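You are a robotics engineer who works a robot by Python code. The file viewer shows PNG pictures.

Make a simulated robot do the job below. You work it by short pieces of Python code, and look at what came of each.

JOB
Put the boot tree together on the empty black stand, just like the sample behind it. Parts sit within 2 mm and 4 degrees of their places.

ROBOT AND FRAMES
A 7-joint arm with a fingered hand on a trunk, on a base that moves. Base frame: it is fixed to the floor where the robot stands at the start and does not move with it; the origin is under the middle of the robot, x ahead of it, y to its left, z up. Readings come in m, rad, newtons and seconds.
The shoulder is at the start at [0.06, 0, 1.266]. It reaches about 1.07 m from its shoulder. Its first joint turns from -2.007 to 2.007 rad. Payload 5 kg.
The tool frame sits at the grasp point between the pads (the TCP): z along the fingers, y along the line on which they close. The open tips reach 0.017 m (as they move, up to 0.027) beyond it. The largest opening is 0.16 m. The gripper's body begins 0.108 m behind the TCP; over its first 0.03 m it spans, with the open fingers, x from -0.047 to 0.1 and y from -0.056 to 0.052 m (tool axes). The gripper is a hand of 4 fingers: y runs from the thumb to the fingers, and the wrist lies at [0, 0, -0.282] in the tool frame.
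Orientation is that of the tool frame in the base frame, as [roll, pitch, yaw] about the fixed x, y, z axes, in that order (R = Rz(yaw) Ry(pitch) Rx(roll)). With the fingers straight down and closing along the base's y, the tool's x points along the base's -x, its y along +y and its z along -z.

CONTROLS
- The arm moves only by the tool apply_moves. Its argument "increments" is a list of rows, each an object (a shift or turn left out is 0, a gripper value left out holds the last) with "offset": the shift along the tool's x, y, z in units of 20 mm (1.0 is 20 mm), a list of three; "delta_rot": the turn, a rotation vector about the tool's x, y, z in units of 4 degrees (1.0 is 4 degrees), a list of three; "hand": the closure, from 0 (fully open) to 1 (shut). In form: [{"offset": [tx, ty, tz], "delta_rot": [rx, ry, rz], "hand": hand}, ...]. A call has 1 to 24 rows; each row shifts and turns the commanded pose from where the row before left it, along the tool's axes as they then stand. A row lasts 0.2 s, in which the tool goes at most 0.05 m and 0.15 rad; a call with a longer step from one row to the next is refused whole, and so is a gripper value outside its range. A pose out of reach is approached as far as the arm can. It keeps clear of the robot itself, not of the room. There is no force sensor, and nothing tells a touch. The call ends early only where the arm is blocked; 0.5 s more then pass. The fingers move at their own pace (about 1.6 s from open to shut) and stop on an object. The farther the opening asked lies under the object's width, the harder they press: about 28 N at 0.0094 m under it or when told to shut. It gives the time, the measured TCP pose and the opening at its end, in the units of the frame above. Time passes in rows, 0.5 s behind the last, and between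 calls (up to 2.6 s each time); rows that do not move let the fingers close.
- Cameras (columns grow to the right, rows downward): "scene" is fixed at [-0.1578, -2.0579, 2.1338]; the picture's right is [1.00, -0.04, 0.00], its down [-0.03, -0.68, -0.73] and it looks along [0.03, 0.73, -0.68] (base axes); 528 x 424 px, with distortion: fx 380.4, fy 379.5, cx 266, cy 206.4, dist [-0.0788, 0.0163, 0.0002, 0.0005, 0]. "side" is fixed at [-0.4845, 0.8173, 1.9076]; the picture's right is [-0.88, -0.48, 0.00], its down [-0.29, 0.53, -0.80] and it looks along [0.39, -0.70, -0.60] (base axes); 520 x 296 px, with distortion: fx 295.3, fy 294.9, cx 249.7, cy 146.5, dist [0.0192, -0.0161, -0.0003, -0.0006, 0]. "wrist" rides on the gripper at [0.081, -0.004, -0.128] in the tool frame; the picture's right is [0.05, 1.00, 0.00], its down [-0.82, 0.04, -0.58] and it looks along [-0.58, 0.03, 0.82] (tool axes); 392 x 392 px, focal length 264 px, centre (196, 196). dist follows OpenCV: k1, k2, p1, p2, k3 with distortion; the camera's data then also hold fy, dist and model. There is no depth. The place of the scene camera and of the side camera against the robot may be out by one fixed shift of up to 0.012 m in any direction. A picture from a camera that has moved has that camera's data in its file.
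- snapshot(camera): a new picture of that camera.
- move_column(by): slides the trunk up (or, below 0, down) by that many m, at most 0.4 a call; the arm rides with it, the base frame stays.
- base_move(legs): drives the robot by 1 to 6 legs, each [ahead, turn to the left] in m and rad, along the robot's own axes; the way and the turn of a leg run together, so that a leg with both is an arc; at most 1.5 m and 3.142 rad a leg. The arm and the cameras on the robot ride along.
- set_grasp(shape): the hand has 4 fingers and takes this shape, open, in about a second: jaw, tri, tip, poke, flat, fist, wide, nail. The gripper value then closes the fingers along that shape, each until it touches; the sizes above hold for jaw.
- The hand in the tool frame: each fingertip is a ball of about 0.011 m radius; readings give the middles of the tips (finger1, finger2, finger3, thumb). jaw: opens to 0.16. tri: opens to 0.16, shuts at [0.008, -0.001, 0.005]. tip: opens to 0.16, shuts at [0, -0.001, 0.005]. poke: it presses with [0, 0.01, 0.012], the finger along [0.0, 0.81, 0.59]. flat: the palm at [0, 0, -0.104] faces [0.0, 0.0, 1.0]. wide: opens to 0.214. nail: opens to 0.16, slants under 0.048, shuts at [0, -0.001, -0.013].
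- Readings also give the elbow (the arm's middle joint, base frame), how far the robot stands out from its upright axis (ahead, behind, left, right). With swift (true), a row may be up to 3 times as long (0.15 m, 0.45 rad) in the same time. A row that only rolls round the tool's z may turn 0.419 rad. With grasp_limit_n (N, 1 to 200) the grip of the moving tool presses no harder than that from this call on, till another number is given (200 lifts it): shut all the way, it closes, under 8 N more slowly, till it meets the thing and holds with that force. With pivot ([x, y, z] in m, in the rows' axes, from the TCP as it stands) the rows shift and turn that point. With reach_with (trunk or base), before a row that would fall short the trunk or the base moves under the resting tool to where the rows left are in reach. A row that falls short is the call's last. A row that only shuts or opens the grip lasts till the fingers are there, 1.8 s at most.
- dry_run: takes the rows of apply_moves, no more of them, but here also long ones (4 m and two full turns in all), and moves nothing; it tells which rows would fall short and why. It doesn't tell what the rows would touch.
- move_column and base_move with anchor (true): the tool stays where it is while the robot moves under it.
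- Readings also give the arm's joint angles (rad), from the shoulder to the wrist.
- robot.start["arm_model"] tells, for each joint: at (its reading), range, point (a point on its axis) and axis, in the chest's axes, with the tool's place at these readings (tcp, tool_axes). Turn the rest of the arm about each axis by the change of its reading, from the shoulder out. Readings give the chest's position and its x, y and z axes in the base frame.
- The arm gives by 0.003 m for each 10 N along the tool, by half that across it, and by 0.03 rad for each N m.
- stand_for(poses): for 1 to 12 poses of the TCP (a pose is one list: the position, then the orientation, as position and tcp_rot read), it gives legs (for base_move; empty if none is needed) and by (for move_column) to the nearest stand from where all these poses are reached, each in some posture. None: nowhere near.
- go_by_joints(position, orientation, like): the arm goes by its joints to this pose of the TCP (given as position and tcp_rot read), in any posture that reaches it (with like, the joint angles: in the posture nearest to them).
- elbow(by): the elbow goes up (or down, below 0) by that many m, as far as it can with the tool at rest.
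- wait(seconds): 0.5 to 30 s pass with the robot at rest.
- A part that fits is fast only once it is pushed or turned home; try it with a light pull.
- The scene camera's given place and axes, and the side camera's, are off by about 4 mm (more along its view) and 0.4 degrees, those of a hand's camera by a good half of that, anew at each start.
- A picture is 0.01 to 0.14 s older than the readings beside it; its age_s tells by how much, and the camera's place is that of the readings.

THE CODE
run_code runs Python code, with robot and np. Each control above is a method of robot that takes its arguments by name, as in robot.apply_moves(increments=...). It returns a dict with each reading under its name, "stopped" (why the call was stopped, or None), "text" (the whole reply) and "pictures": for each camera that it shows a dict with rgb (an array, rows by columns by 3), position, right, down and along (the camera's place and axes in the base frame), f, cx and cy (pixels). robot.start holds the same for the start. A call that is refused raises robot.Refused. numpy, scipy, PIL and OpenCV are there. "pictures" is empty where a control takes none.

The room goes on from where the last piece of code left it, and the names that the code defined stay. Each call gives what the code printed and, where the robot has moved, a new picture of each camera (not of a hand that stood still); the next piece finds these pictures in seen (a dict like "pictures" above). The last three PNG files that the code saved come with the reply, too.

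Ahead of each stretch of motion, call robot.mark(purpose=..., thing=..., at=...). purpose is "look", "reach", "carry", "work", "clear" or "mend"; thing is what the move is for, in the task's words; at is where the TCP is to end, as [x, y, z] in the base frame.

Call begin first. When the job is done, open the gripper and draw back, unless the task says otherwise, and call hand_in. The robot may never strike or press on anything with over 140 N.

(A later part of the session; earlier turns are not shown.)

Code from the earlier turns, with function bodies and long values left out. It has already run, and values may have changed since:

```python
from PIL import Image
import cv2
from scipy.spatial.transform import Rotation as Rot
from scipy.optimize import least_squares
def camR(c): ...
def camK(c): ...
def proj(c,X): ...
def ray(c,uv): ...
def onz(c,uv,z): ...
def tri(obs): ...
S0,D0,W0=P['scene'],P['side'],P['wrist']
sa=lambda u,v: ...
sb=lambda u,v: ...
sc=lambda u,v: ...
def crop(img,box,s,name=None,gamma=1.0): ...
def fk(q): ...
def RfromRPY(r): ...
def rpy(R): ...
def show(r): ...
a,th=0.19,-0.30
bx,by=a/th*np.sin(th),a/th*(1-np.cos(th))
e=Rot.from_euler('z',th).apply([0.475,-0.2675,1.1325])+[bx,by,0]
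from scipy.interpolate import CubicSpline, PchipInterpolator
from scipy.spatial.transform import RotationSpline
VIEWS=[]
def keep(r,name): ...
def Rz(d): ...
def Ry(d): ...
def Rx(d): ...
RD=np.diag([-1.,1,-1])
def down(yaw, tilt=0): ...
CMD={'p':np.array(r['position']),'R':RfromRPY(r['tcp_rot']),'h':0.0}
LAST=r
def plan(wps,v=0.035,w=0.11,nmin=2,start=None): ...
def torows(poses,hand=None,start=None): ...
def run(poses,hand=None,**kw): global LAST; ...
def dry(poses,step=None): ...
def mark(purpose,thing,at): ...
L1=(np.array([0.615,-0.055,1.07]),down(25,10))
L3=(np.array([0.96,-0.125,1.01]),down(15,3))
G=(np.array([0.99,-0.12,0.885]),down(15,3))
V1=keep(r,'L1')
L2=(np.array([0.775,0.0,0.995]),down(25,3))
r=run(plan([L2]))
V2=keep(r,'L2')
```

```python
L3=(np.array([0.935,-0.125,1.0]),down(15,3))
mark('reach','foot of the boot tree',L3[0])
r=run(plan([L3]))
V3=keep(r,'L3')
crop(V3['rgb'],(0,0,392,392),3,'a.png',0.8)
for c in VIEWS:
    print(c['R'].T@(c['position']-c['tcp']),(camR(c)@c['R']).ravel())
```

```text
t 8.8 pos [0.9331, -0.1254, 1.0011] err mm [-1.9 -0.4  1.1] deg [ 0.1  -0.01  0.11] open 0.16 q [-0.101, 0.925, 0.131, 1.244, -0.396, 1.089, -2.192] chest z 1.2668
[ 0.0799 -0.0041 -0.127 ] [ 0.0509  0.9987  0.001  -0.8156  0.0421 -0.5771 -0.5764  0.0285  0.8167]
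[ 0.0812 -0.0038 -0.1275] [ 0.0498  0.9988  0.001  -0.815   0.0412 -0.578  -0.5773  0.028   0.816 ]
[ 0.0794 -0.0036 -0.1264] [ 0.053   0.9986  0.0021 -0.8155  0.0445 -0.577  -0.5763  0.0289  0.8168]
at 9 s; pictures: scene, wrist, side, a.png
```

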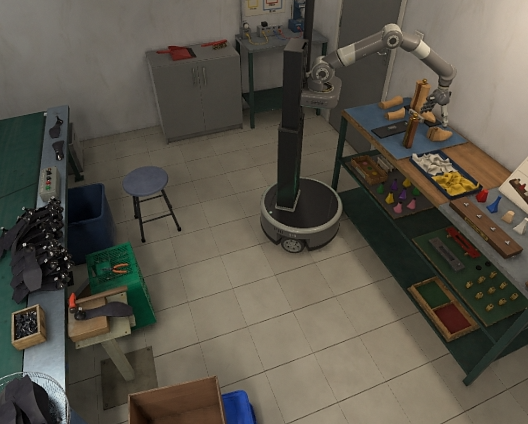

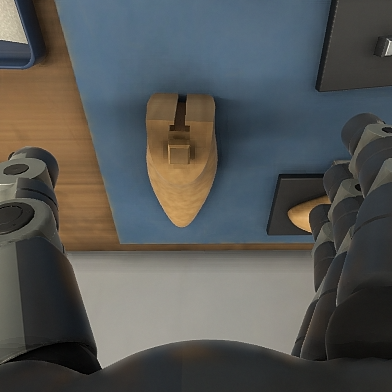

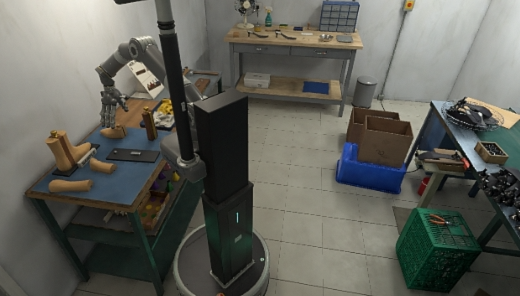

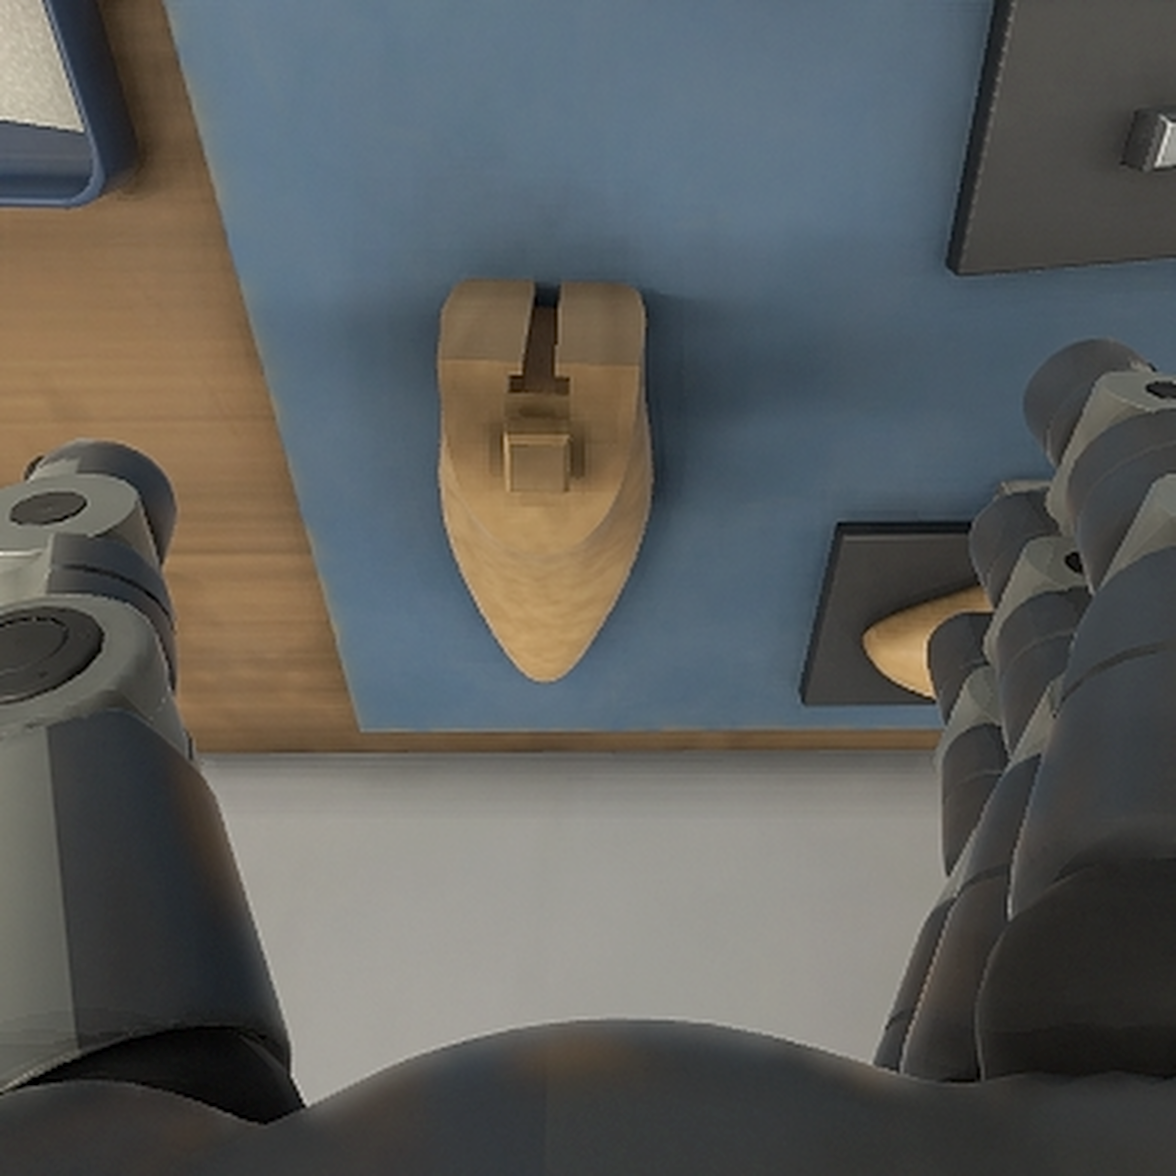

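```python
def zoom(c,box,s,name=None,gamma=0.8,lines=None,pts=None,grid=10,stretch=False):
    x0,y0,x1,y1=[int(v) for v in box]
    x0=max(x0,0);y0=max(y0,0)
    im=crop(c['rgb'],(x0,y0,x1,y1),s,None,gamma).copy()
    if stretch:
        lo,hi=np.percentile(im,[0.5,99.7]);im=np.clip((im.astype(float)-lo)/(hi-lo)*255,0,255).astype(np.uint8)
    f=lambda uv:(int(round(((uv[0]-x0)*s-0.5)*16)),int(round(((uv[1]-y0)*s-0.5)*16)))
    if grid:
        for u in range((x0//grid+1)*grid,x1,grid):
            cv2.line(im,((u-x0)*s,0),((u-x0)*s,8),(255,255,0),1);cv2.putText(im,str(u),((u-x0)*s-12,20),0,0.4,(255,255,0),1)
        for v in range((y0//grid+1)*grid,y1,grid):
            cv2.line(im,(0,(v-y0)*s),(8,(v-y0)*s),(255,255,0),1);cv2.putText(im,str(v),(10,(v-y0)*s+4),0,0.4,(255,255,0),1)
    for L in (lines or []):
        uv=proj(c,L)
        for a,b in zip(uv[:-1],uv[1:]):
            if np.abs(a).max()<3000 and np.abs(b).max()<3000: cv2.line(im,f(a),f(b),(255,0,0),1,cv2.LINE_AA,4)
    for uv in (pts if pts is not None else []): cv2.circle(im,f(uv),24,(0,255,0),-1,cv2.LINE_AA,4)
    if name: Image.fromarray(im).save(name)
    return im
zoom(V3,(135,85,230,195),10,'a.png',stretch=True)
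a=zoom(V2,(165,0,220,85),10);b=zoom(V2,(160,120,215,205),10)
Image.fromarray(np.hstack([a,b])).save('b.png')
zoom(V2,(215,225,320,360),8,'c.png',stretch=True)
```

```text
at 9 s; pictures: a.png, b.png, c.png
```

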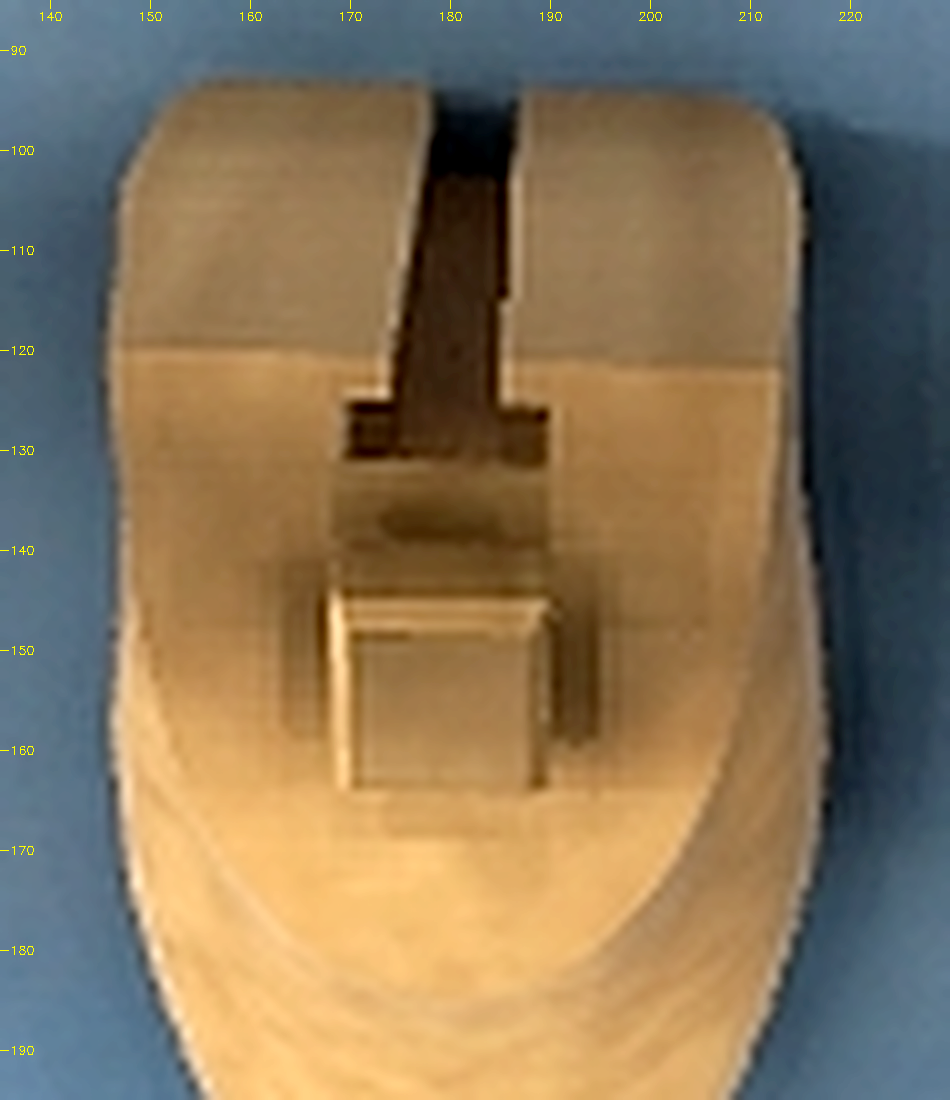

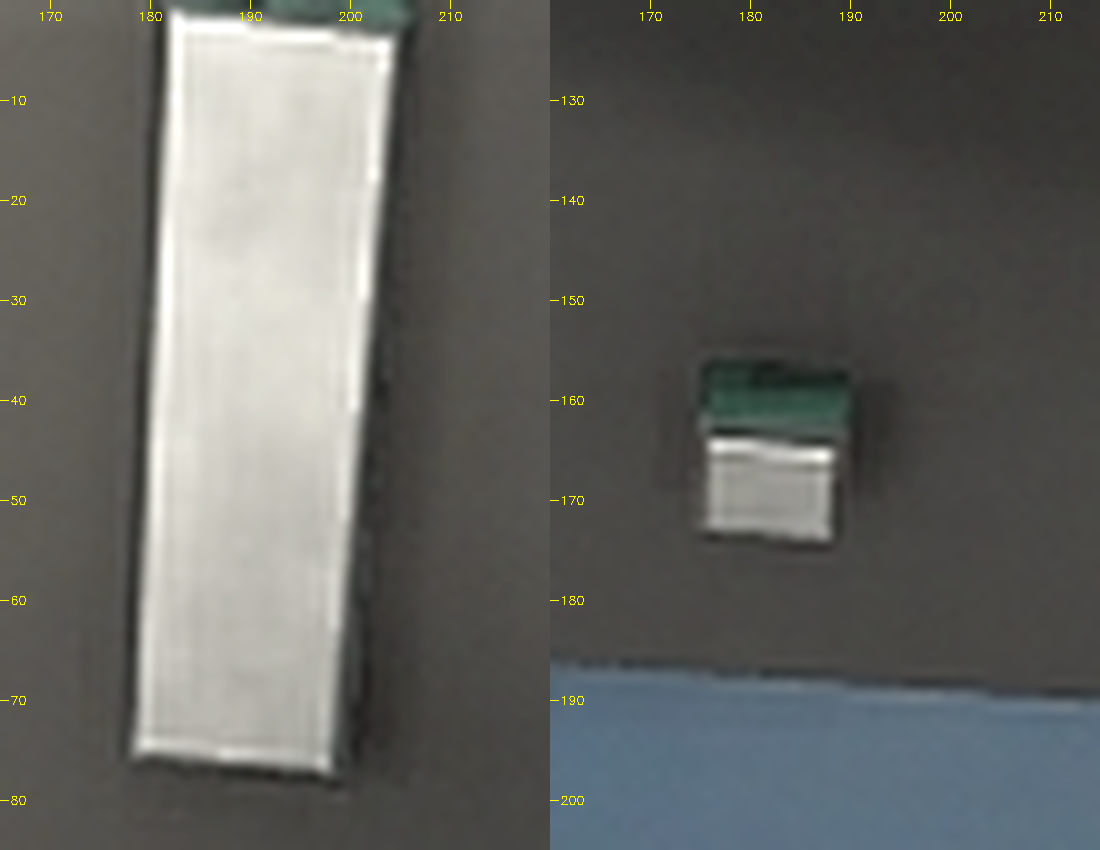

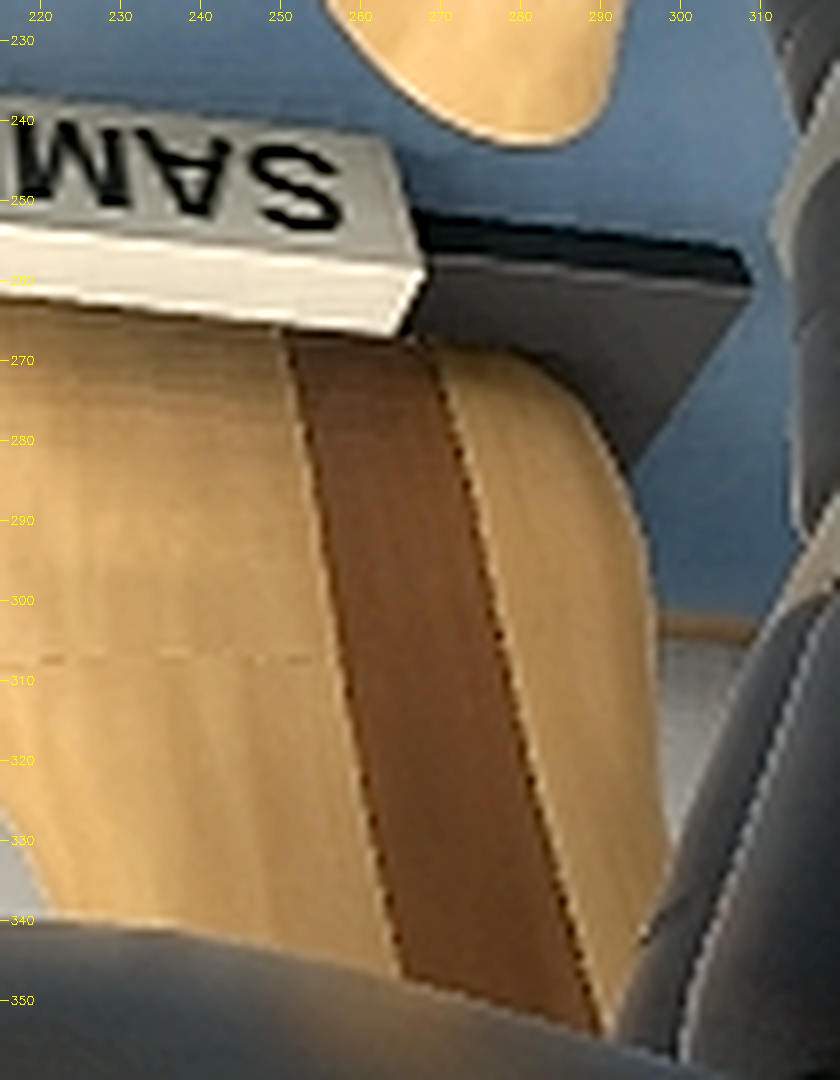

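```python
from scipy.ndimage import map_coordinates, gaussian_filter1d
W0['name']='W0';W0['tcp']=np.array(robot.start['position']);W0['R']=RfromRPY(robot.start['tcp_rot'])
VW={'W0':W0,'L1':V1,'L2':V2,'L3':V3}
PAR={};PRI={}
def addp(**kw):
    for k,(v,s) in kw.items(): PAR[k]=v;PRI[k]=(v,s)
addp(cx=(0,.0025),cy=(0,.0025),cz=(0,.003),crx=(0,.005),cry=(0,.005),crz=(0,.005),cf=(0,.001))
def addview(n,c,sp=0.0002,sr=0.0004):
    VW[n]=c
    for a in 'xyz': addp(**{f'{n}_t{a}':(0,sp),f'{n}_r{a}':(0,sr)})
for n_ in list(VW): addview(n_,VW[n_])
def cam(n,p=None):
    p=p or PAR;c=VW[n]
    if '_R' not in c: c['_R']=camR(c)
    R=c['_R']
    dt=np.array([p['cx']+p[n+'_tx'],p['cy']+p[n+'_ty'],p['cz']+p[n+'_tz']])
    dr=Rot.from_rotvec([p['crx']+p[n+'_rx'],p['cry']+p[n+'_ry'],p['crz']+p[n+'_rz']]).as_matrix()
    R2=dr.T@R
    return {'position':c['position']+R.T@dt,'right':R2[0],'down':R2[1],'along':R2[2],'f':c['f']*(1+p['cf']),'cx':c['cx'],'cy':c['cy'],'rgb':c['rgb'],'Rm':R2}
def fproj(c,X):
    Y=(np.atleast_2d(X)-c['position'])@c['Rm'].T
    return Y[:,:2]/Y[:,2:]*c['f']+[c['cx'],c['cy']]
def frame(x,y,z,yaw):
    cs,sn=np.cos(yaw),np.sin(yaw)
    return lambda a,b,h:np.array([x+cs*a-sn*b,y+sn*a+cs*b,z+h])
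MODELS={}
def rect(F,a0,a1,b0,b1,h,pre,o):
    o[pre+'n']=(F(a0,b0,h),F(a0,b1,h));o[pre+'f']=(F(a1,b0,h),F(a1,b1,h))
    o[pre+'r']=(F(a0,b0,h),F(a1,b0,h));o[pre+'l']=(F(a0,b1,h),F(a1,b1,h))
addp(sx=(0.737,.02),sy=(-0.024,.02),sz=(0.858,.02),syaw=(np.radians(23),.1),sL=(0.28,.02),sW=(0.096,.02),sT=(0.008,.005),
     b0=(-0.045,.02),b1=(0.012,.02),bw=(0.017,.01),bh=(0.012,.01),by=(0,.0002),p0=(0.093,.02),p1=(0.105,.02),pw=(0.012,.01),ph=(0.012,.01))
def m_stand(p):
    o={};F=frame(p['sx'],p['sy'],p['sz'],p['syaw'])
    rect(F,-p['sL']/2,p['sL']/2,-p['sW']/2,p['sW']/2,0,'t',o);rect(F,-p['sL']/2,p['sL']/2,-p['sW']/2,p['sW']/2,-p['sT'],'u',o)
    rect(F,p['b0'],p['b1'],p['by']-p['bw']/2,p['by']+p['bw']/2,p['bh'],'b',o)
    rect(F,p['p0'],p['p1'],p['by']-p['pw']/2,p['by']+p['pw']/2,p['ph'],'p',o)
    return o
MODELS['stand']=m_stand
s3=lambda u,v:(u/3,v/3)
c1,c2,c3=cam('L1'),cam('L2'),cam('L3')
for k,o in {'far r':[(c1,s3(437,633)),(c2,s3(418,553)),(c3,s3(958,274))],'far l':[(c1,s3(599,643)),(c2,s3(666,570))],
 'blk far r':[(c1,s3(503,488)),(c2,(178.3,75.5))],'blk near r':[(c1,s3(505,391)),(c2,(181.8,1.3))],'blk near l':[(c1,s3(547,393)),(c2,(204.5,3.2))],
 'pin far r':[(c1,s3(504,626)),(c2,(175.4,173.2))],'pin near l':[(c1,s3(530,612)),(c2,(188.5,164.5))],
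 'smp near r':[(c1,s3(409,727)),(c2,s3(374,724)),(c3,s3(834,534))],'smp near l':[(c1,s3(789,764)),(c2,s3(926,783))],'smp far r':[(c1,s3(409,799)),(c2,s3(372,843)),(c3,s3(804,705))],
 'mat fr':[(c3,s3(360,731)),(S0,sa(803,490)),(D0,sb(490,268))]}.items(): print(k,*tri(o))
for uv in [(403,134),(668,157)]: print(onz(c1,s3(*uv),0.858))
```

```text
far r [ 0.8892 -0.0149  0.8608] [array([ 0.3, -0.1]), array([-0.6,  0. ]), array([0.2, 0.2])]
far l [0.8483 0.0755 0.8629] [array([0.2, 0.1]), array([-0.3, -0.1])]
blk far r [ 0.7532 -0.0279  0.879 ] [array([0.6, 0.1]), array([-1. , -0.2])]
blk near r [ 0.7068 -0.0475  0.8741] [array([0.6, 0.1]), array([-1.1, -0.2])]
blk near l [ 0.6997 -0.0313  0.8733] [array([0., 0.]), array([-0., -0.])]
pin far r [0.8411 0.0112 0.8822] [array([0.5, 0.1]), array([-0.8, -0.1])]
pin near l [0.8263 0.0197 0.8796] [array([0.2, 0. ]), array([-0.3, -0.1])]
smp near r [0.9942 0.0013 0.8589] [array([-0.2, -0.7]), array([-0.8, -0.9]), array([1.7, 2. ])]
smp near l [0.9016 0.2623 0.8623] [array([0. , 0.1]), array([-0.1, -0.1])]
smp far r [1.0823 0.0318 0.8631] [array([-0.2, -0.4]), array([-0.1, -0.2]), array([0.6, 0.8])]
mat fr [ 1.1775 -0.165   0.8496] [array([ 1.8, -1.5]), array([-0.3,  0.5]), array([-0.5, -0.9])]
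[ 0.6355 -0.122   0.858 ]
[ 0.5963 -0.0316  0.858 ]
at 9 s; pictures: none, as the robot has not moved
```

```python
PAR.update(sx=0.7425,sy=-0.0235,sz=0.860,syaw=np.radians(23.2),sL=0.276,sW=0.098,b0=-0.043,b1=0.008,bw=0.0175,bh=0.014,p0=0.093,p1=0.104,pw=0.012,ph=0.015)
addp(mx=(0.992,.02),my=(0.147,.02),myaw=(np.radians(-70.5),.1),mz=(0.850,.02),
     ax=(1.1775,.02),ay=(-0.165,.02),ayaw=(np.radians(18.5),.1),aW=(0.54,.05))
def m_sample(p):
    o={};F=frame(p['mx'],p['my'],p['sz'],p['myaw']+np.pi)   # +a toward the heel
    rect(F,-p['sL']/2,p['sL']/2,-p['sW']/2,p['sW']/2,0,'st',o);rect(F,-p['sL']/2,p['sL']/2,-p['sW']/2,p['sW']/2,-p['sT'],'su',o)
    F=frame(p['ax'],p['ay'],p['sz']-p['sT'],p['ayaw'])
    rect(F,-p['aW'],0,0,0.62,0,'mat',o)
    return o
MODELS['sample']=m_sample
PAR['sT']=0.01
def allsegs(p=None):
    p=p or PAR;o={}
    for m in MODELS.values(): o.update(m(p))
    return o
def handmask(c):
    m=np.zeros((392,392),np.uint8)
    for poly in [[(0,145),(35,143),(60,160),(62,240),(78,265),(102,362),(150,342),(200,336),(260,344),(288,350),(298,318),(311,290),(306,210),(323,198),(321,170),(340,157),(338,125),(360,110),(392,115),(392,392),(0,392)]]:
        cv2.fillPoly(m,[np.array(poly,np.int32)],1)
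    return m
OPENMASK=handmask(None)
def findedge(n,A,B,t0=0.05,t1=0.95,win=2.5,pol=None,step=1.5,mask='auto',thr=2.0):
    c=cam(n);img=VW[n].get('_lin')
    if img is None: img=VW[n]['_lin']=VW[n]['rgb'].astype(float)
    a,b=fproj(c,[A+(B-A)*t0,A+(B-A)*t1]);L=np.linalg.norm(b-a);d=(b-a)/L;nr=np.array([-d[1],d[0]])
    out=[];s=np.arange(-win-1.5,win+1.51,0.1)
    mk=VW[n].get('mask',OPENMASK)
    for x in np.linspace(0,L,max(3,min(int(L/step),400))):
        q=a+d*x
        if q.min()<3 or q.max()>389 or (mk is not None and mk[int(q[1]),int(q[0])]): continue
        pr=np.zeros((len(s),3))
        for o_ in (-0.7,0,0.7):
            pp=q+d*o_+np.outer(s,nr)-0.5
            for k in range(3): pr[:,k]+=map_coordinates(img[...,k],[pp[:,1],pp[:,0]],order=1,mode='nearest')/3
        g=gaussian_filter1d(pr,5,axis=0,order=1)*10
        if pol is None: m=np.linalg.norm(g,axis=1)
        elif np.isscalar(pol): m=pol*g.sum(1)/1.732
        else: m=g@np.array(pol)
        m[np.abs(s)>win]=-1e9;i=m.argmax()
        if m[i]<thr or abs(s[i])>win-0.05: continue
        dd=(m[i-1]-m[i+1])/(2*(m[i-1]-2*m[i]+m[i+1])) if abs(s[i])<win-0.15 else 0
        out.append(q+nr*(s[i]+0.1*dd))
    return np.array(out).reshape(-1,2)
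OBS={};PTS={}
def obs(n,name,t0=0.05,t1=0.95,sig=0.15,**kw):
    A,B=allsegs()[name];e=findedge(n,A,B,t0,t1,**kw)
    if len(e)>=4:
        # drop outliers against a straight line
        for it in range(3):
            m=e.mean(0);V=np.linalg.svd(e-m,full_matrices=False)[2];d=(e-m)@V[1];k=np.abs(d-np.median(d))<max(0.35,2.0*1.48*np.median(np.abs(d-np.median(d))));e=e[k]
    if len(e)>=2: OBS[(n,name,round(t0,2))]=(e,sig,(t0,t1,kw))
    else: print('no edge',n,name)
def resid(p,keys,pkeys,detail=False):
    S=allsegs(p);C={};R=[];D={}
    for k in keys:
        e,sig,_=OBS[k];n,name=k[:2]
        if n not in C: C[n]=cam(n,p)
        A,B=S[name]
        c=C[n];Ya=c['Rm']@(A-c['position']);Yb=c['Rm']@(B-c['position']);l=np.cross(Ya,Yb)
        d=((e-[c['cx'],c['cy']])@l[:2]+l[2]*c['f'])/np.hypot(l[0],l[1])
        R.append(d/sig*np.sqrt(min(2.5,0.7+len(d)/25)/len(d)));D[k]=d
    for k in pkeys:
        uv,sig=PTS[k];n,name=k
        if n not in C: C[n]=cam(n,p)
        d=fproj(C[n],S[name])[0]-uv;R.append(d/sig);D[k]=d
    return D if detail else np.concatenate(R)
def fit(free=None,views=None,names=None,verbose=True,showp=None):
    free=list(free or PAR)
    ok=lambda k:(views is None or k[0] in views) and (names is None or any(k[1].startswith(x) for x in names))
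    keys=[k for k in OBS if ok(k)];pkeys=[k for k in PTS if ok(k)]
    sc_=np.array([PRI[k][1] for k in free]);mu=np.array([PRI[k][0] for k in free])
    def f(x):
        p=dict(PAR);p.update(zip(free,mu+x*sc_));return np.r_[resid(p,keys,pkeys),x]
    s=least_squares(f,(np.array([PAR[k] for k in free])-mu)/sc_,method='lm',max_nfev=40*len(free))
    PAR.update(zip(free,mu+s.x*sc_))
    sd=np.sqrt(np.diag(np.linalg.inv(s.jac.T@s.jac)))*sc_
    global SD;SD=dict(zip(free,sd))
    if verbose:
        D=resid(PAR,keys,pkeys,True)
        print('cost',round(2*s.cost,1),' '.join(f"{k[0]}:{k[1]}={d.mean():.2f}/{d.std():.2f}({len(d)})" if len(k)==3 else f"{k[0]}:{k[1]}={np.round(d,1)}" for k,d in D.items() if verbose==2 or np.sqrt((d**2).mean())>0.3))
        print('  '.join(f"{k}={np.degrees(PAR[k]):.2f}±{np.degrees(SD[k]):.2f}d" if ('yaw' in k or k.startswith('cr') or k[-3:] in('_rx','_ry','_rz')) else f"{k}={PAR[k]*1000:.2f}±{SD[k]*1000:.2f}" for k in free if (k in showp if showp else not(k.split('_')[0] in VW and '_' in k))))
def reobs(win=1.5,views=None,names=None):
    for k in list(OBS):
        if (views and k[0] not in views) or (names and not any(k[1].startswith(x) for x in names)): continue
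        e,sig,(t0,t1,kw)=OBS[k];kw=dict(kw);kw['win']=min(kw.get('win',2.5),win);obs(k[0],k[1],t0,t1,sig,**kw)
def over(n,box,s,name,names=None,**kw):
    S=allsegs();return zoom(cam(n),box,s,name,lines=[np.array(v) for k,v in S.items() if len(np.shape(v))==2 and (names is None or any(k.startswith(x) for x in names))],pts=np.vstack([e for k,(e,_,_) in OBS.items() if k[0]==n]+[np.zeros((0,2))]),**kw)
over('L1',(0,0,392,392),3,'a.png');over('L3',(0,0,392,392),3,'b.png');over('W0',(0,0,392,392),3,'c.png');
```

```text
at 9 s; pictures: a.png, b.png, c.png
```

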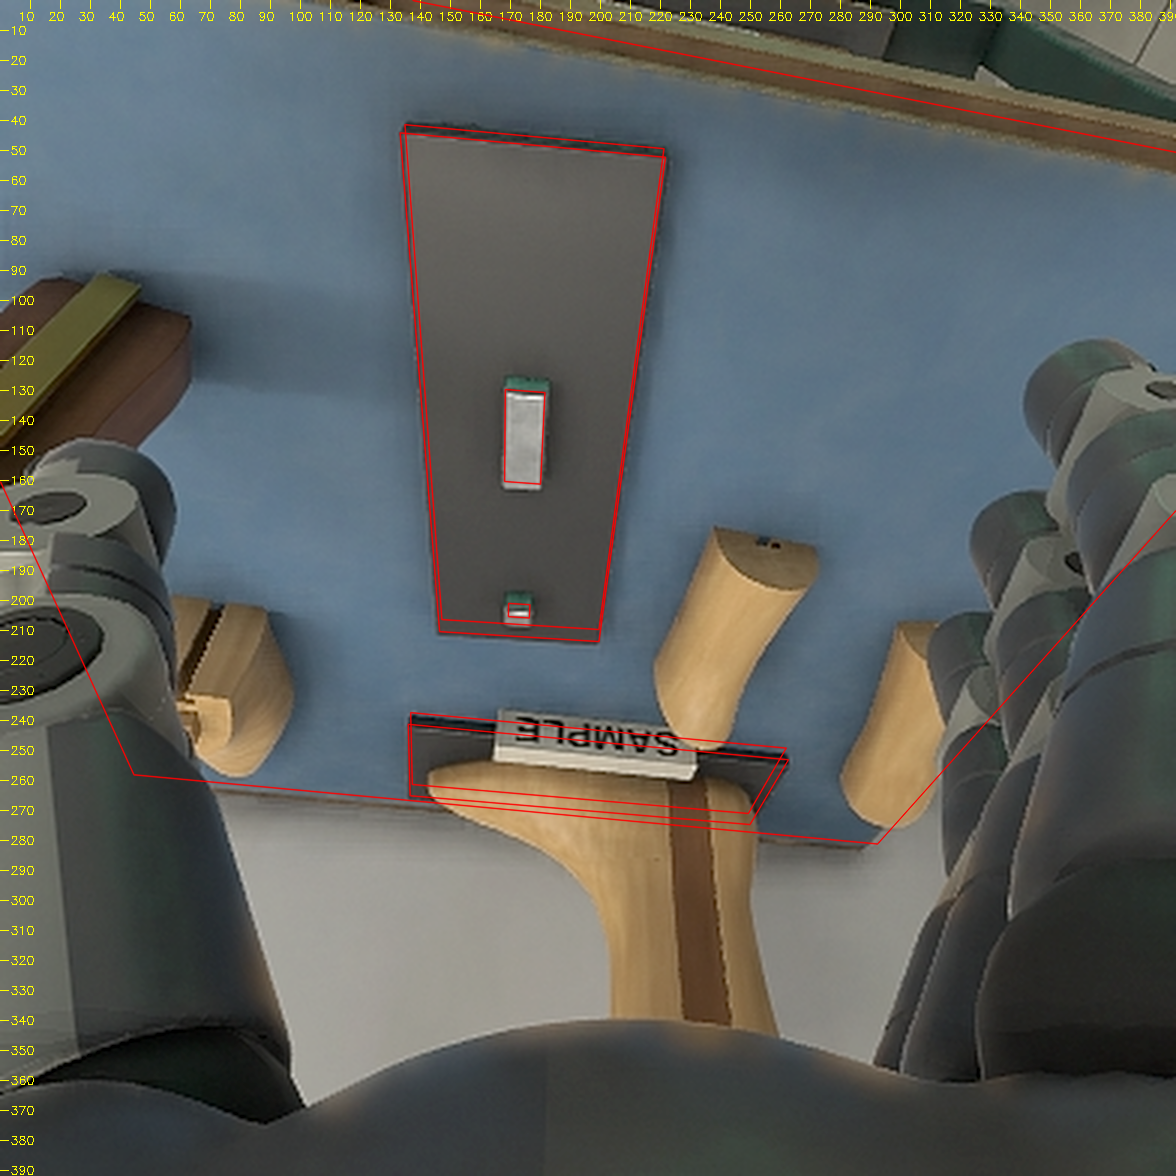

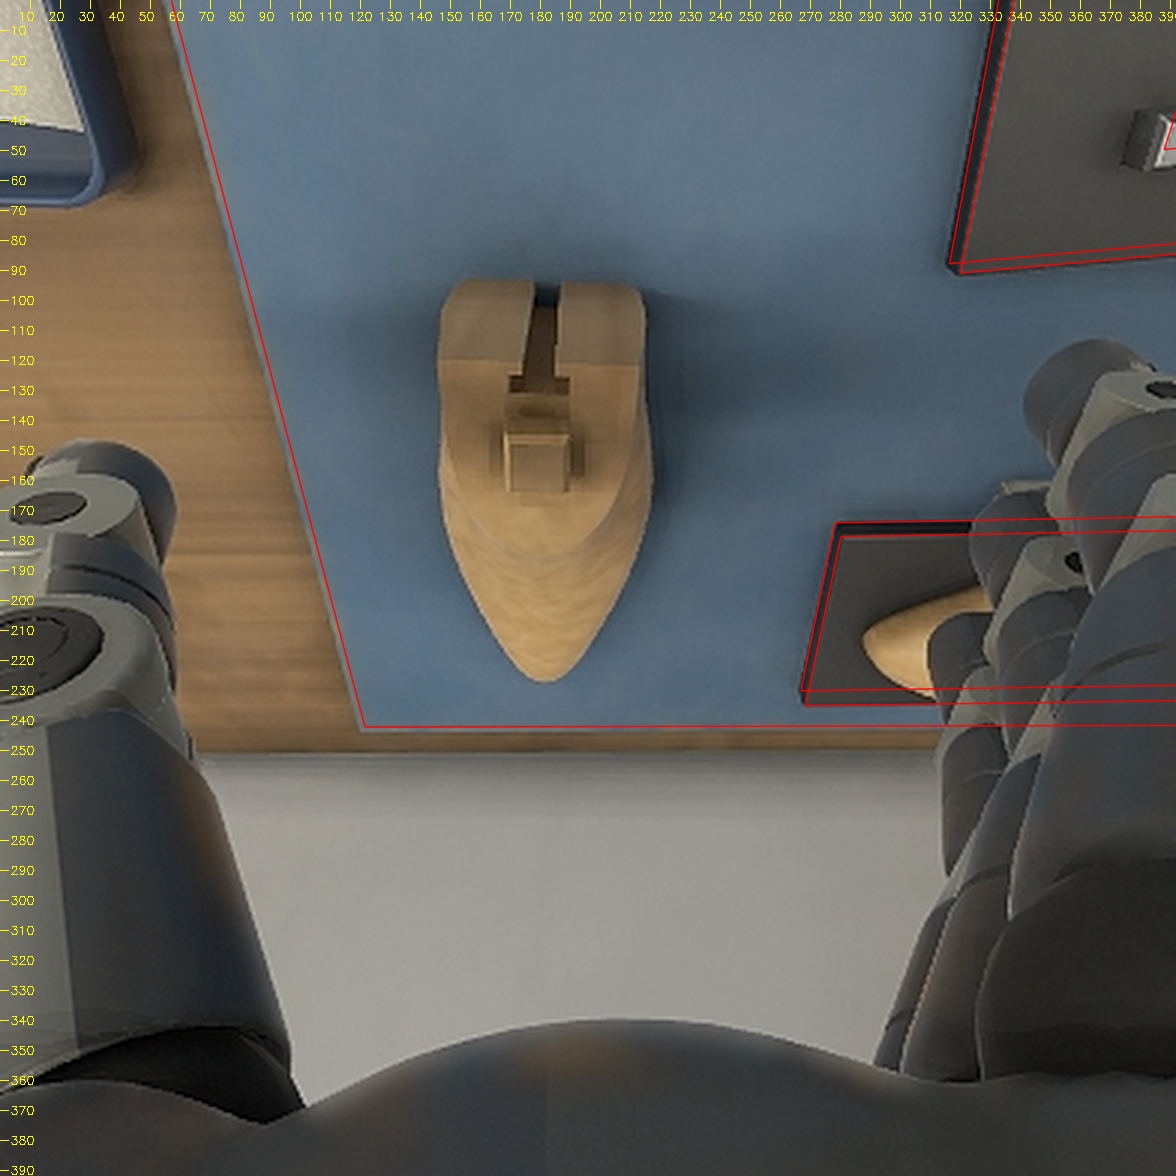

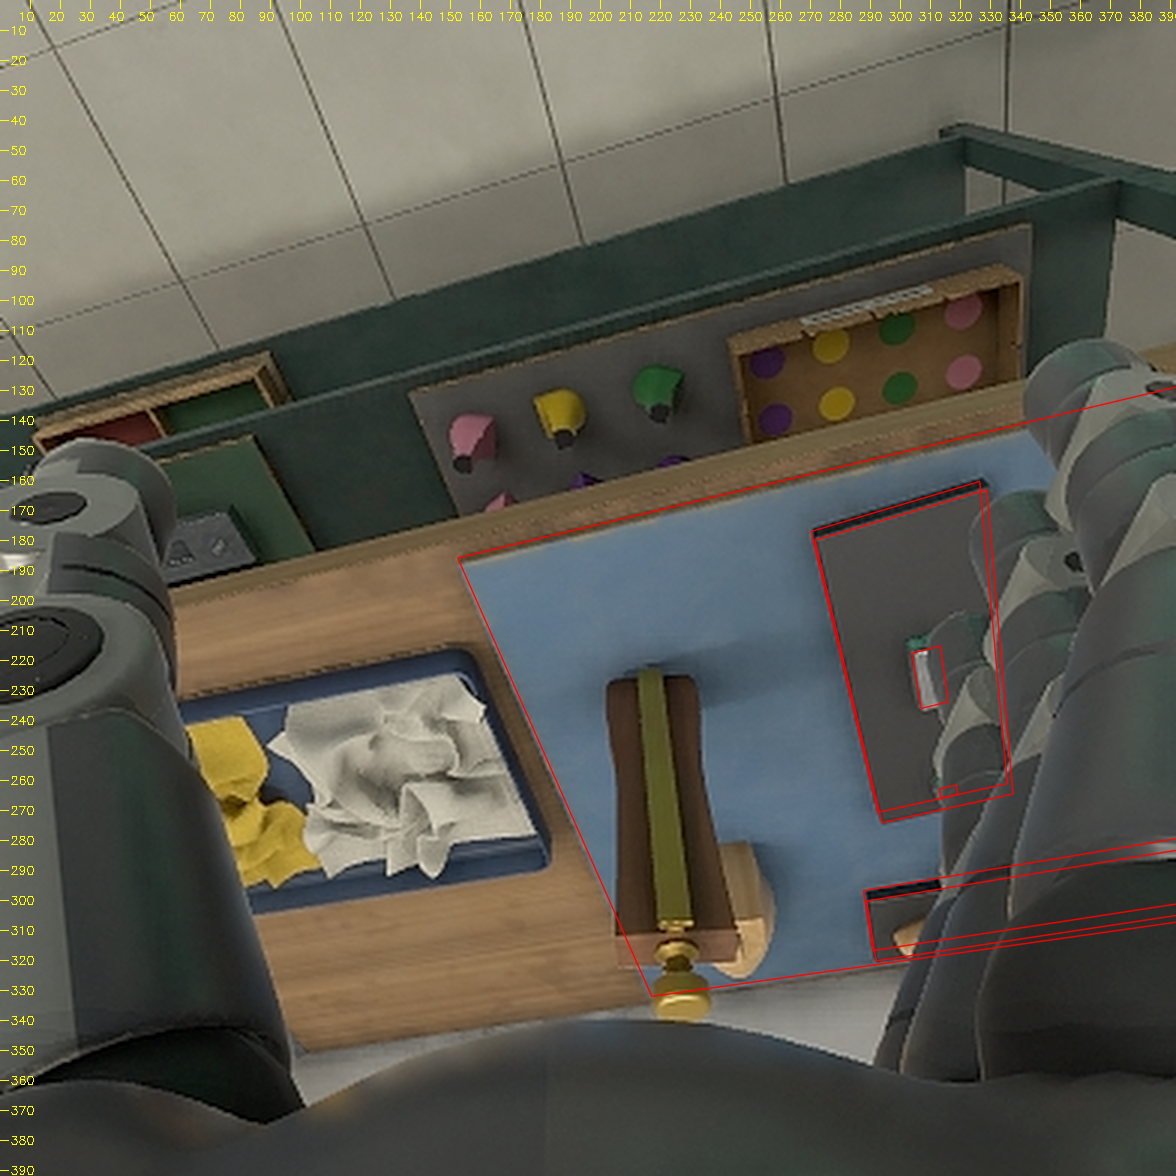

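```python
PAR.update(b1=0.011,p0=0.097,p1=0.109,bh=0.015,aW=0.535,ax=1.181,ay=-0.165)
for n_,L in {'L1':['tr','tl','tf','un'],'L2':['tr','tl','tf'],'L3':['ur','tf'],'W0':['un','ur','tf']}.items():
    for s_ in L: obs(n_,s_)
obs('L1','sun',0.02,0.98) if False else None
# sample plate: its near long side is 'l' or 'r'?
S=allsegs()
for k in ['stn','stf','str','stl']: print(k,S[k])
```

```text
stn (array([1.0843, 0.0333, 0.86  ]), array([0.9919, 0.0006, 0.86  ]))
stf (array([0.9921, 0.2934, 0.86  ]), array([0.8997, 0.2607, 0.86  ]))
str (array([1.0843, 0.0333, 0.86  ]), array([0.9921, 0.2934, 0.86  ]))
stl (array([0.9919, 0.0006, 0.86  ]), array([0.8997, 0.2607, 0.86  ]))
at 9 s; pictures: none, as the robot has not moved
```

```python
obs('L1','sul',0.02,0.2);obs('L1','sul',0.85,0.98);obs('L1','stn',0.1,0.9);obs('L1','stf',0.1,0.45) if False else None
obs('L1','stf',0.5,0.95)
obs('L2','sul',0.02,0.2);obs('L2','sul',0.83,0.98);obs('L2','stn',0.1,0.9);obs('L2','stf',0.5,0.95)
obs('L2','stl',0.02,0.2,win=2);obs('L2','stl',0.83,0.98,win=2)
obs('L3','sul',0.02,0.2);obs('L3','sun');obs('L3','str',0.02,0.2);obs('L3','stl',0.02,0.2,win=2)
obs('W0','sul',0.02,0.15);obs('W0','sun')
obs('L3','matr',0.3,0.98);obs('L3','matf',0.02,0.5);obs('W0','matr',0.05,0.5)
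fit(verbose=2)
reobs();fit(verbose=2)
over('L2',(110,0,320,300),4,'a.png');over('L3',(250,0,392,260),4,'b.png');
```

```text
cost 296.8 L1:tr=0.27/0.22(86) L1:tl=-0.22/0.47(81) L1:tf=-0.30/0.16(31) L1:un=0.24/0.05(42) L2:tr=-0.06/0.82(107) L2:tl=0.02/0.47(99) L2:tf=-0.20/0.19(48) L3:ur=0.01/0.13(41) L3:tf=0.04/0.21(42) W0:un=-0.18/0.08(30) W0:ur=0.06/0.15(56) W0:tf=0.22/0.11(9) L1:sul=-0.23/0.15(15) L1:sul=-0.15/0.15(10) L1:stn=-0.10/0.02(12) L1:stf=0.13/0.28(7) L2:sul=-0.02/0.15(22) L2:sul=0.02/0.15(17) L2:stn=-0.35/0.02(21) L2:stf=0.51/0.07(13) L2:stl=0.15/0.16(23) L2:stl=-0.03/0.08(16) L3:sul=0.16/0.05(25) L3:sun=0.02/0.16(34) L3:str=-0.21/0.12(22) L3:stl=0.00/0.13(24) W0:sul=-0.00/0.12(9) W0:sun=-0.00/0.22(12) L3:matr=0.05/0.14(160) L3:matf=0.00/0.25(118) W0:matr=-0.11/0.07(56)
cx=4.46±1.32  cy=6.38±1.68  cz=-7.70±1.84  crx=0.29±0.05d  cry=0.06±0.05d  crz=0.03±0.06d  cf=2.04±0.94  sx=740.81±1.06  sy=-18.88±1.25  sz=868.52±2.19  syaw=23.07±0.07d  sL=277.52±0.30  sW=98.84±0.16  sT=9.85±0.17  b0=-45.00±20.00  b1=12.00±20.00  bw=17.00±10.00  bh=12.00±10.00  by=0.00±0.20  p0=93.00±20.00  p1=105.00±20.00  pw=12.00±10.00  ph=12.00±10.00  mx=991.03±1.23  my=152.39±1.36  myaw=-71.36±0.10d  mz=850.00±20.00  ax=1177.93±1.43  ay=-162.32±1.46  ayaw=18.45±0.07d  aW=540.00±50.00
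cost 345.2 L1:tr=0.28/0.23(88) L1:tl=-0.23/0.49(86) L1:tf=-0.39/0.16(32) L1:un=0.27/0.27(51) L2:tr=-0.06/0.82(105) L2:tl=0.02/0.46(101) L2:tf=-0.23/0.18(49) L3:ur=0.00/0.14(42) L3:tf=0.05/0.21(43) W0:un=-0.19/0.08(35) W0:ur=0.06/0.16(58) W0:tf=0.23/0.10(10) L1:sul=-0.24/0.16(15) L1:sul=-0.21/0.14(10) L1:stn=-0.16/0.02(12) L1:stf=0.22/0.21(8) L2:sul=0.02/0.14(23) L2:sul=-0.04/0.15(17) L2:stn=-0.38/0.02(21) L2:stf=0.58/0.11(13) L2:stl=0.14/0.16(23) L2:stl=0.03/0.16(17) L3:sul=0.18/0.05(25) L3:sun=0.00/0.17(34) L3:str=-0.21/0.13(23) L3:stl=-0.01/0.13(23) W0:sul=0.02/0.11(9) W0:sun=-0.02/0.22(12) L3:matr=0.05/0.14(160) L3:matf=0.00/0.28(119) W0:matr=-0.12/0.08(57)
cx=5.60±1.31  cy=7.15±1.67  cz=-9.30±1.84  crx=0.27±0.05d  cry=0.02±0.05d  crz=-0.02±0.06d  cf=2.41±0.94  sx=740.34±1.06  sy=-18.19±1.24  sz=870.30±2.19  syaw=23.07±0.07d  sL=277.11±0.30  sW=98.76±0.16  sT=9.91±0.17  b0=-45.00±20.00  b1=12.00±20.00  bw=17.00±10.00  bh=12.00±10.00  by=0.00±0.20  p0=93.00±20.00  p1=105.00±20.00  pw=12.00±10.00  ph=12.00±10.00  mx=990.27±1.23  my=152.90±1.35  myaw=-71.33±0.10d  mz=850.00±20.00  ax=1177.30±1.43  ay=-161.50±1.45  ayaw=18.47±0.07d  aW=540.00±50.00
at 9 s; pictures: a.png, b.png
```

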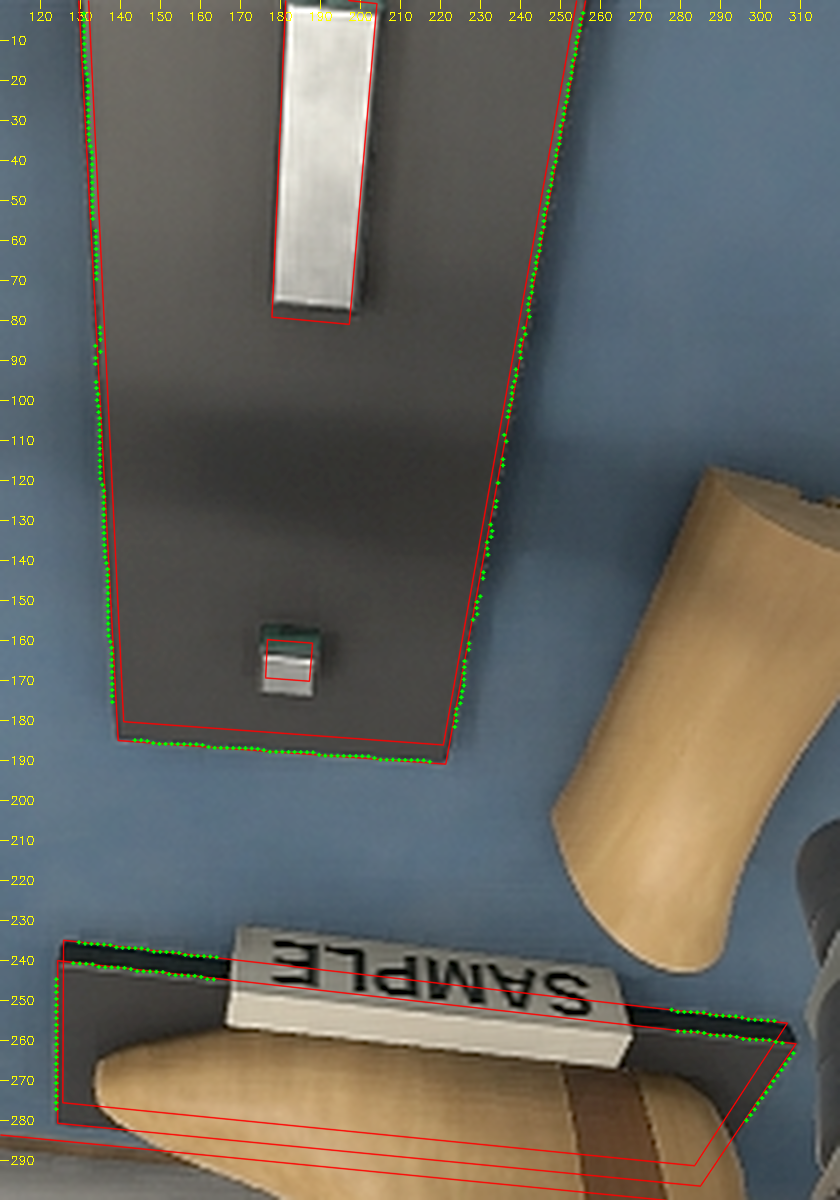

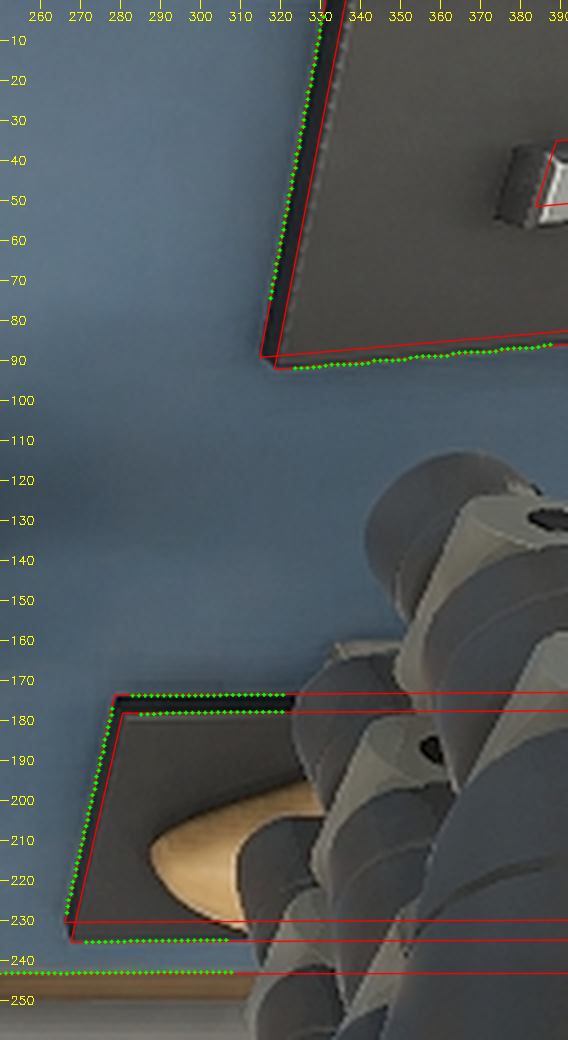

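```python
im=V2['rgb']
for v in (20,60,110,170):
    u=int(130+ (v/185)*9);print(v,u-5);print(im[v,u-5:u+7].T)
for v in (20,170):
    u=int(256-(v/190)*34);print(v,u-6);print(im[v,u-6:u+7].T)
a=zoom(V2,(120,0,150,100),10,stretch=True);b=zoom(V2,(232,0,262,100),10,stretch=True);c=zoom(V2,(125,110,155,210),10,stretch=True)
Image.fromarray(np.hstack([a,b,c])).save('a.png')
```

```text
20 125
[[60 56 57 58 64 35 41 95 90 87 88 91]
 [73 69 70 69 72 39 41 93 87 84 84 87]
 [82 78 79 78 80 43 40 88 81 77 78 80]]
60 127
[[65 65 63 63 69 56 50 83 80 81 79 80]
 [79 79 77 77 80 62 51 81 78 79 78 78]
 [91 91 88 87 88 65 49 77 73 73 72 72]]
110 130
[[50 47 49 48 53 34 50 49 49 50 50 50]
 [62 59 61 59 61 37 49 47 47 48 49 49]
 [72 69 70 68 67 38 48 45 44 45 45 46]]
170 133
[[ 67  67  64  64  72  46  55  58  57  58  57  59]
 [ 84  84  82  83  85  51  55  56  56  56  56  58]
 [101 101  98  96  94  54  54  54  53  53  52  54]]
20 246
[[69 69 68 68 69 73 49 33 43 44 44 44 48]
 [69 69 67 67 68 72 49 37 50 53 55 56 62]
 [64 64 63 64 65 69 47 38 56 62 64 66 71]]
170 219
[[52 53 53 52 54 46 44 51 46 47 52 56 61]
 [51 51 53 52 53 47 49 59 56 57 63 69 75]
 [49 49 50 48 50 46 52 66 67 68 74 80 87]]
at 9 s; pictures: a.png
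```

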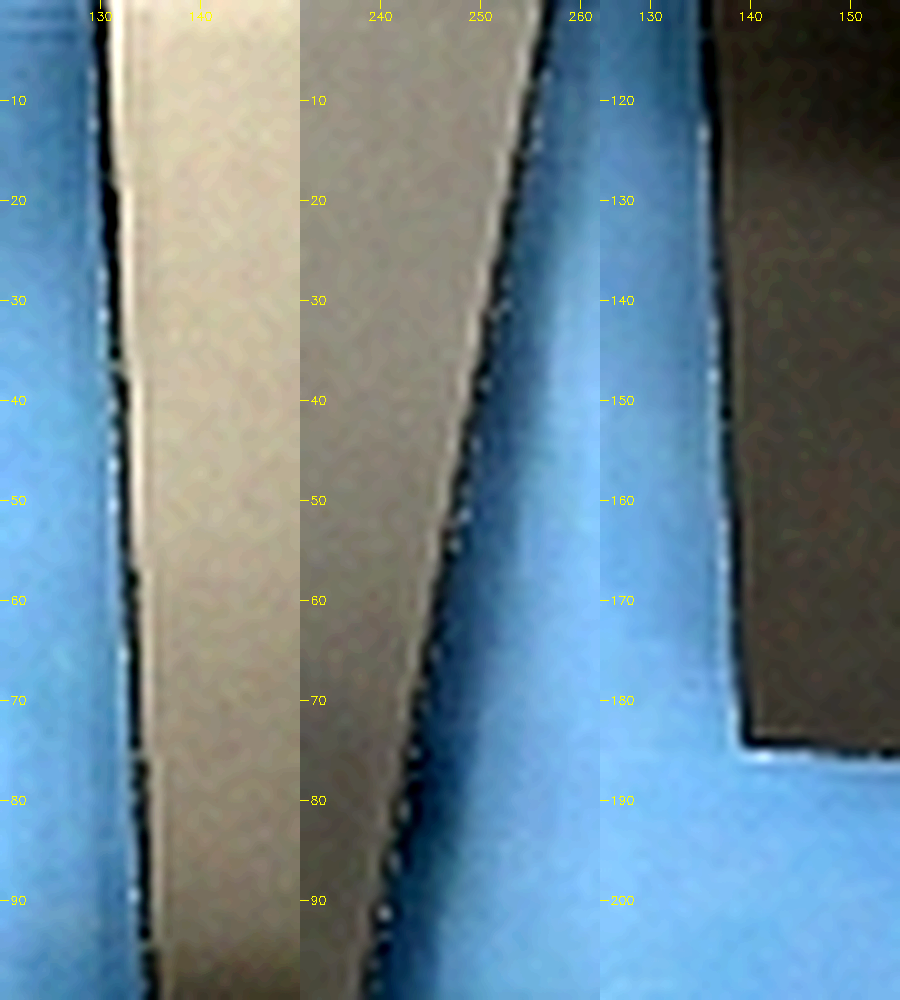

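```python
addp(bev=(0.001,0.0003),matdz=(0,0.001))
def m_stand(p):
    o={};F=frame(p['sx'],p['sy'],p['sz'],p['syaw']);L,W,b=p['sL']/2,p['sW']/2,p['bev']
    rect(F,-L,L,-W,W,-b,'t',o);rect(F,-L,L,-W,W,-p['sT']+b*0.5,'u',o);rect(F,-L+b,L-b,-W+b,W-b,0,'i',o)
    rect(F,p['b0'],p['b1'],p['by']-p['bw']/2,p['by']+p['bw']/2,p['bh'],'b',o)
    rect(F,p['p0'],p['p1'],p['by']-p['pw']/2,p['by']+p['pw']/2,p['bh'],'p',o)
    return o
def m_sample(p):
    o={};F=frame(p['mx'],p['my'],p['sz'],p['myaw']+np.pi);L,W,b=p['sL']/2,p['sW']/2,p['bev']
    rect(F,-L,L,-W,W,-b,'st',o);rect(F,-L,L,-W,W,-p['sT']+b*0.5,'su',o);rect(F,-L+b,L-b,-W+b,W-b,0,'si',o)
    F=frame(p['ax'],p['ay'],p['sz']-p['sT']+p['matdz'],p['ayaw'])
    rect(F,-p['aW'],0,0,0.62,0,'mat',o)
    return o
MODELS.update(stand=m_stand,sample=m_sample)
BL=np.array([-0.4,0.2,1.0])
for n_ in('L1','L2'):
    obs(n_,'tr',pol=BL,sig=0.2);obs(n_,'tl',pol=-BL,sig=0.25)
for k in [k for k in OBS if k[1]=='stl']: del OBS[k]
for k in [k for k in OBS if k[1] in('stf',)]: OBS[k]=(OBS[k][0],0.3,OBS[k][2])
for k in ['cx','cy','cz','crx','cry','crz','cf']: PAR[k]=0
fit(verbose=2);reobs();fit(verbose=2)
```

```text
cost 178.0 L1:tr=0.11/0.21(98) L1:tl=0.02/0.22(93) L1:tf=-0.15/0.16(32) L1:un=0.21/0.28(51) L2:tr=0.02/0.18(113) L2:tl=-0.19/0.36(80) L2:tf=-0.15/0.19(49) L3:ur=0.01/0.12(42) L3:tf=-0.01/0.23(43) W0:un=-0.26/0.09(35) W0:ur=0.04/0.14(58) W0:tf=0.52/0.10(10) L1:sul=-0.24/0.15(15) L1:sul=-0.20/0.14(10) L1:stn=-0.10/0.02(12) L1:stf=0.48/0.21(8) L2:sul=0.00/0.14(23) L2:sul=0.03/0.15(17) L2:stn=-0.21/0.04(21) L2:stf=1.17/0.11(13) L3:sul=0.26/0.05(25) L3:sun=0.01/0.16(34) L3:str=-0.24/0.13(23) W0:sul=0.03/0.11(9) W0:sun=0.01/0.21(12) L3:matr=0.03/0.14(160) L3:matf=0.00/0.28(119) W0:matr=-0.05/0.08(57)
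cx=6.68±1.39  cy=7.26±1.69  cz=-8.75±1.91  crx=0.18±0.05d  cry=0.01±0.06d  crz=-0.01±0.06d  cf=1.37±0.95  sx=740.58±1.11  sy=-16.52±1.30  sz=870.73±2.30  syaw=22.99±0.07d  sL=277.85±0.32  sW=100.43±0.22  sT=9.90±0.57  b0=-45.00±20.00  b1=12.00±20.00  bw=17.00±10.00  bh=12.00±10.00  by=0.00±0.20  p0=93.00±20.00  p1=105.00±20.00  pw=12.00±10.00  ph=12.00±10.00  mx=991.02±1.33  my=154.27±1.39  myaw=-71.34±0.12d  mz=850.00±20.00  ax=1177.70±1.91  ay=-160.22±1.50  ayaw=18.47±0.07d  aW=540.00±50.00  bev=0.98±0.30  matdz=0.16±0.99
cost 179.6 L1:tr=0.10/0.21(98) L1:tl=0.03/0.22(93) L1:tf=-0.15/0.16(32) L1:un=0.21/0.27(52) L2:tr=0.02/0.18(114) L2:tl=-0.20/0.40(83) L2:tf=-0.15/0.19(49) L3:ur=0.01/0.13(42) L3:tf=-0.02/0.23(44) W0:un=-0.26/0.09(36) W0:ur=0.04/0.14(58) W0:tf=0.52/0.10(10) L1:sul=-0.24/0.15(15) L1:sul=-0.21/0.14(10) L1:stn=-0.10/0.02(12) L1:stf=0.49/0.19(8) L2:sul=0.00/0.15(23) L2:sul=0.03/0.15(17) L2:stn=-0.21/0.04(21) L2:stf=1.15/0.11(13) L3:sul=0.27/0.05(25) L3:sun=0.01/0.16(35) L3:str=-0.25/0.13(23) W0:sul=0.03/0.11(9) W0:sun=0.01/0.21(12) L3:matr=0.03/0.14(161) L3:matf=0.00/0.28(119) W0:matr=-0.05/0.08(57)
cx=6.69±1.39  cy=7.27±1.69  cz=-8.73±1.91  crx=0.18±0.05d  cry=0.01±0.06d  crz=-0.01±0.06d  cf=1.37±0.95  sx=740.58±1.11  sy=-16.48±1.29  sz=870.72±2.30  syaw=22.99±0.07d  sL=277.86±0.32  sW=100.46±0.22  sT=9.90±0.57  b0=-45.00±20.00  b1=12.00±20.00  bw=17.00±10.00  bh=12.00±10.00  by=0.00±0.20  p0=93.00±20.00  p1=105.00±20.00  pw=12.00±10.00  ph=12.00±10.00  mx=991.05±1.33  my=154.31±1.39  myaw=-71.34±0.12d  mz=850.00±20.00  ax=1177.73±1.91  ay=-160.20±1.50  ayaw=18.47±0.07d  aW=540.00±50.00  bev=0.98±0.30  matdz=0.16±0.99
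at 9 s; pictures: none, as the robot has not moved
```

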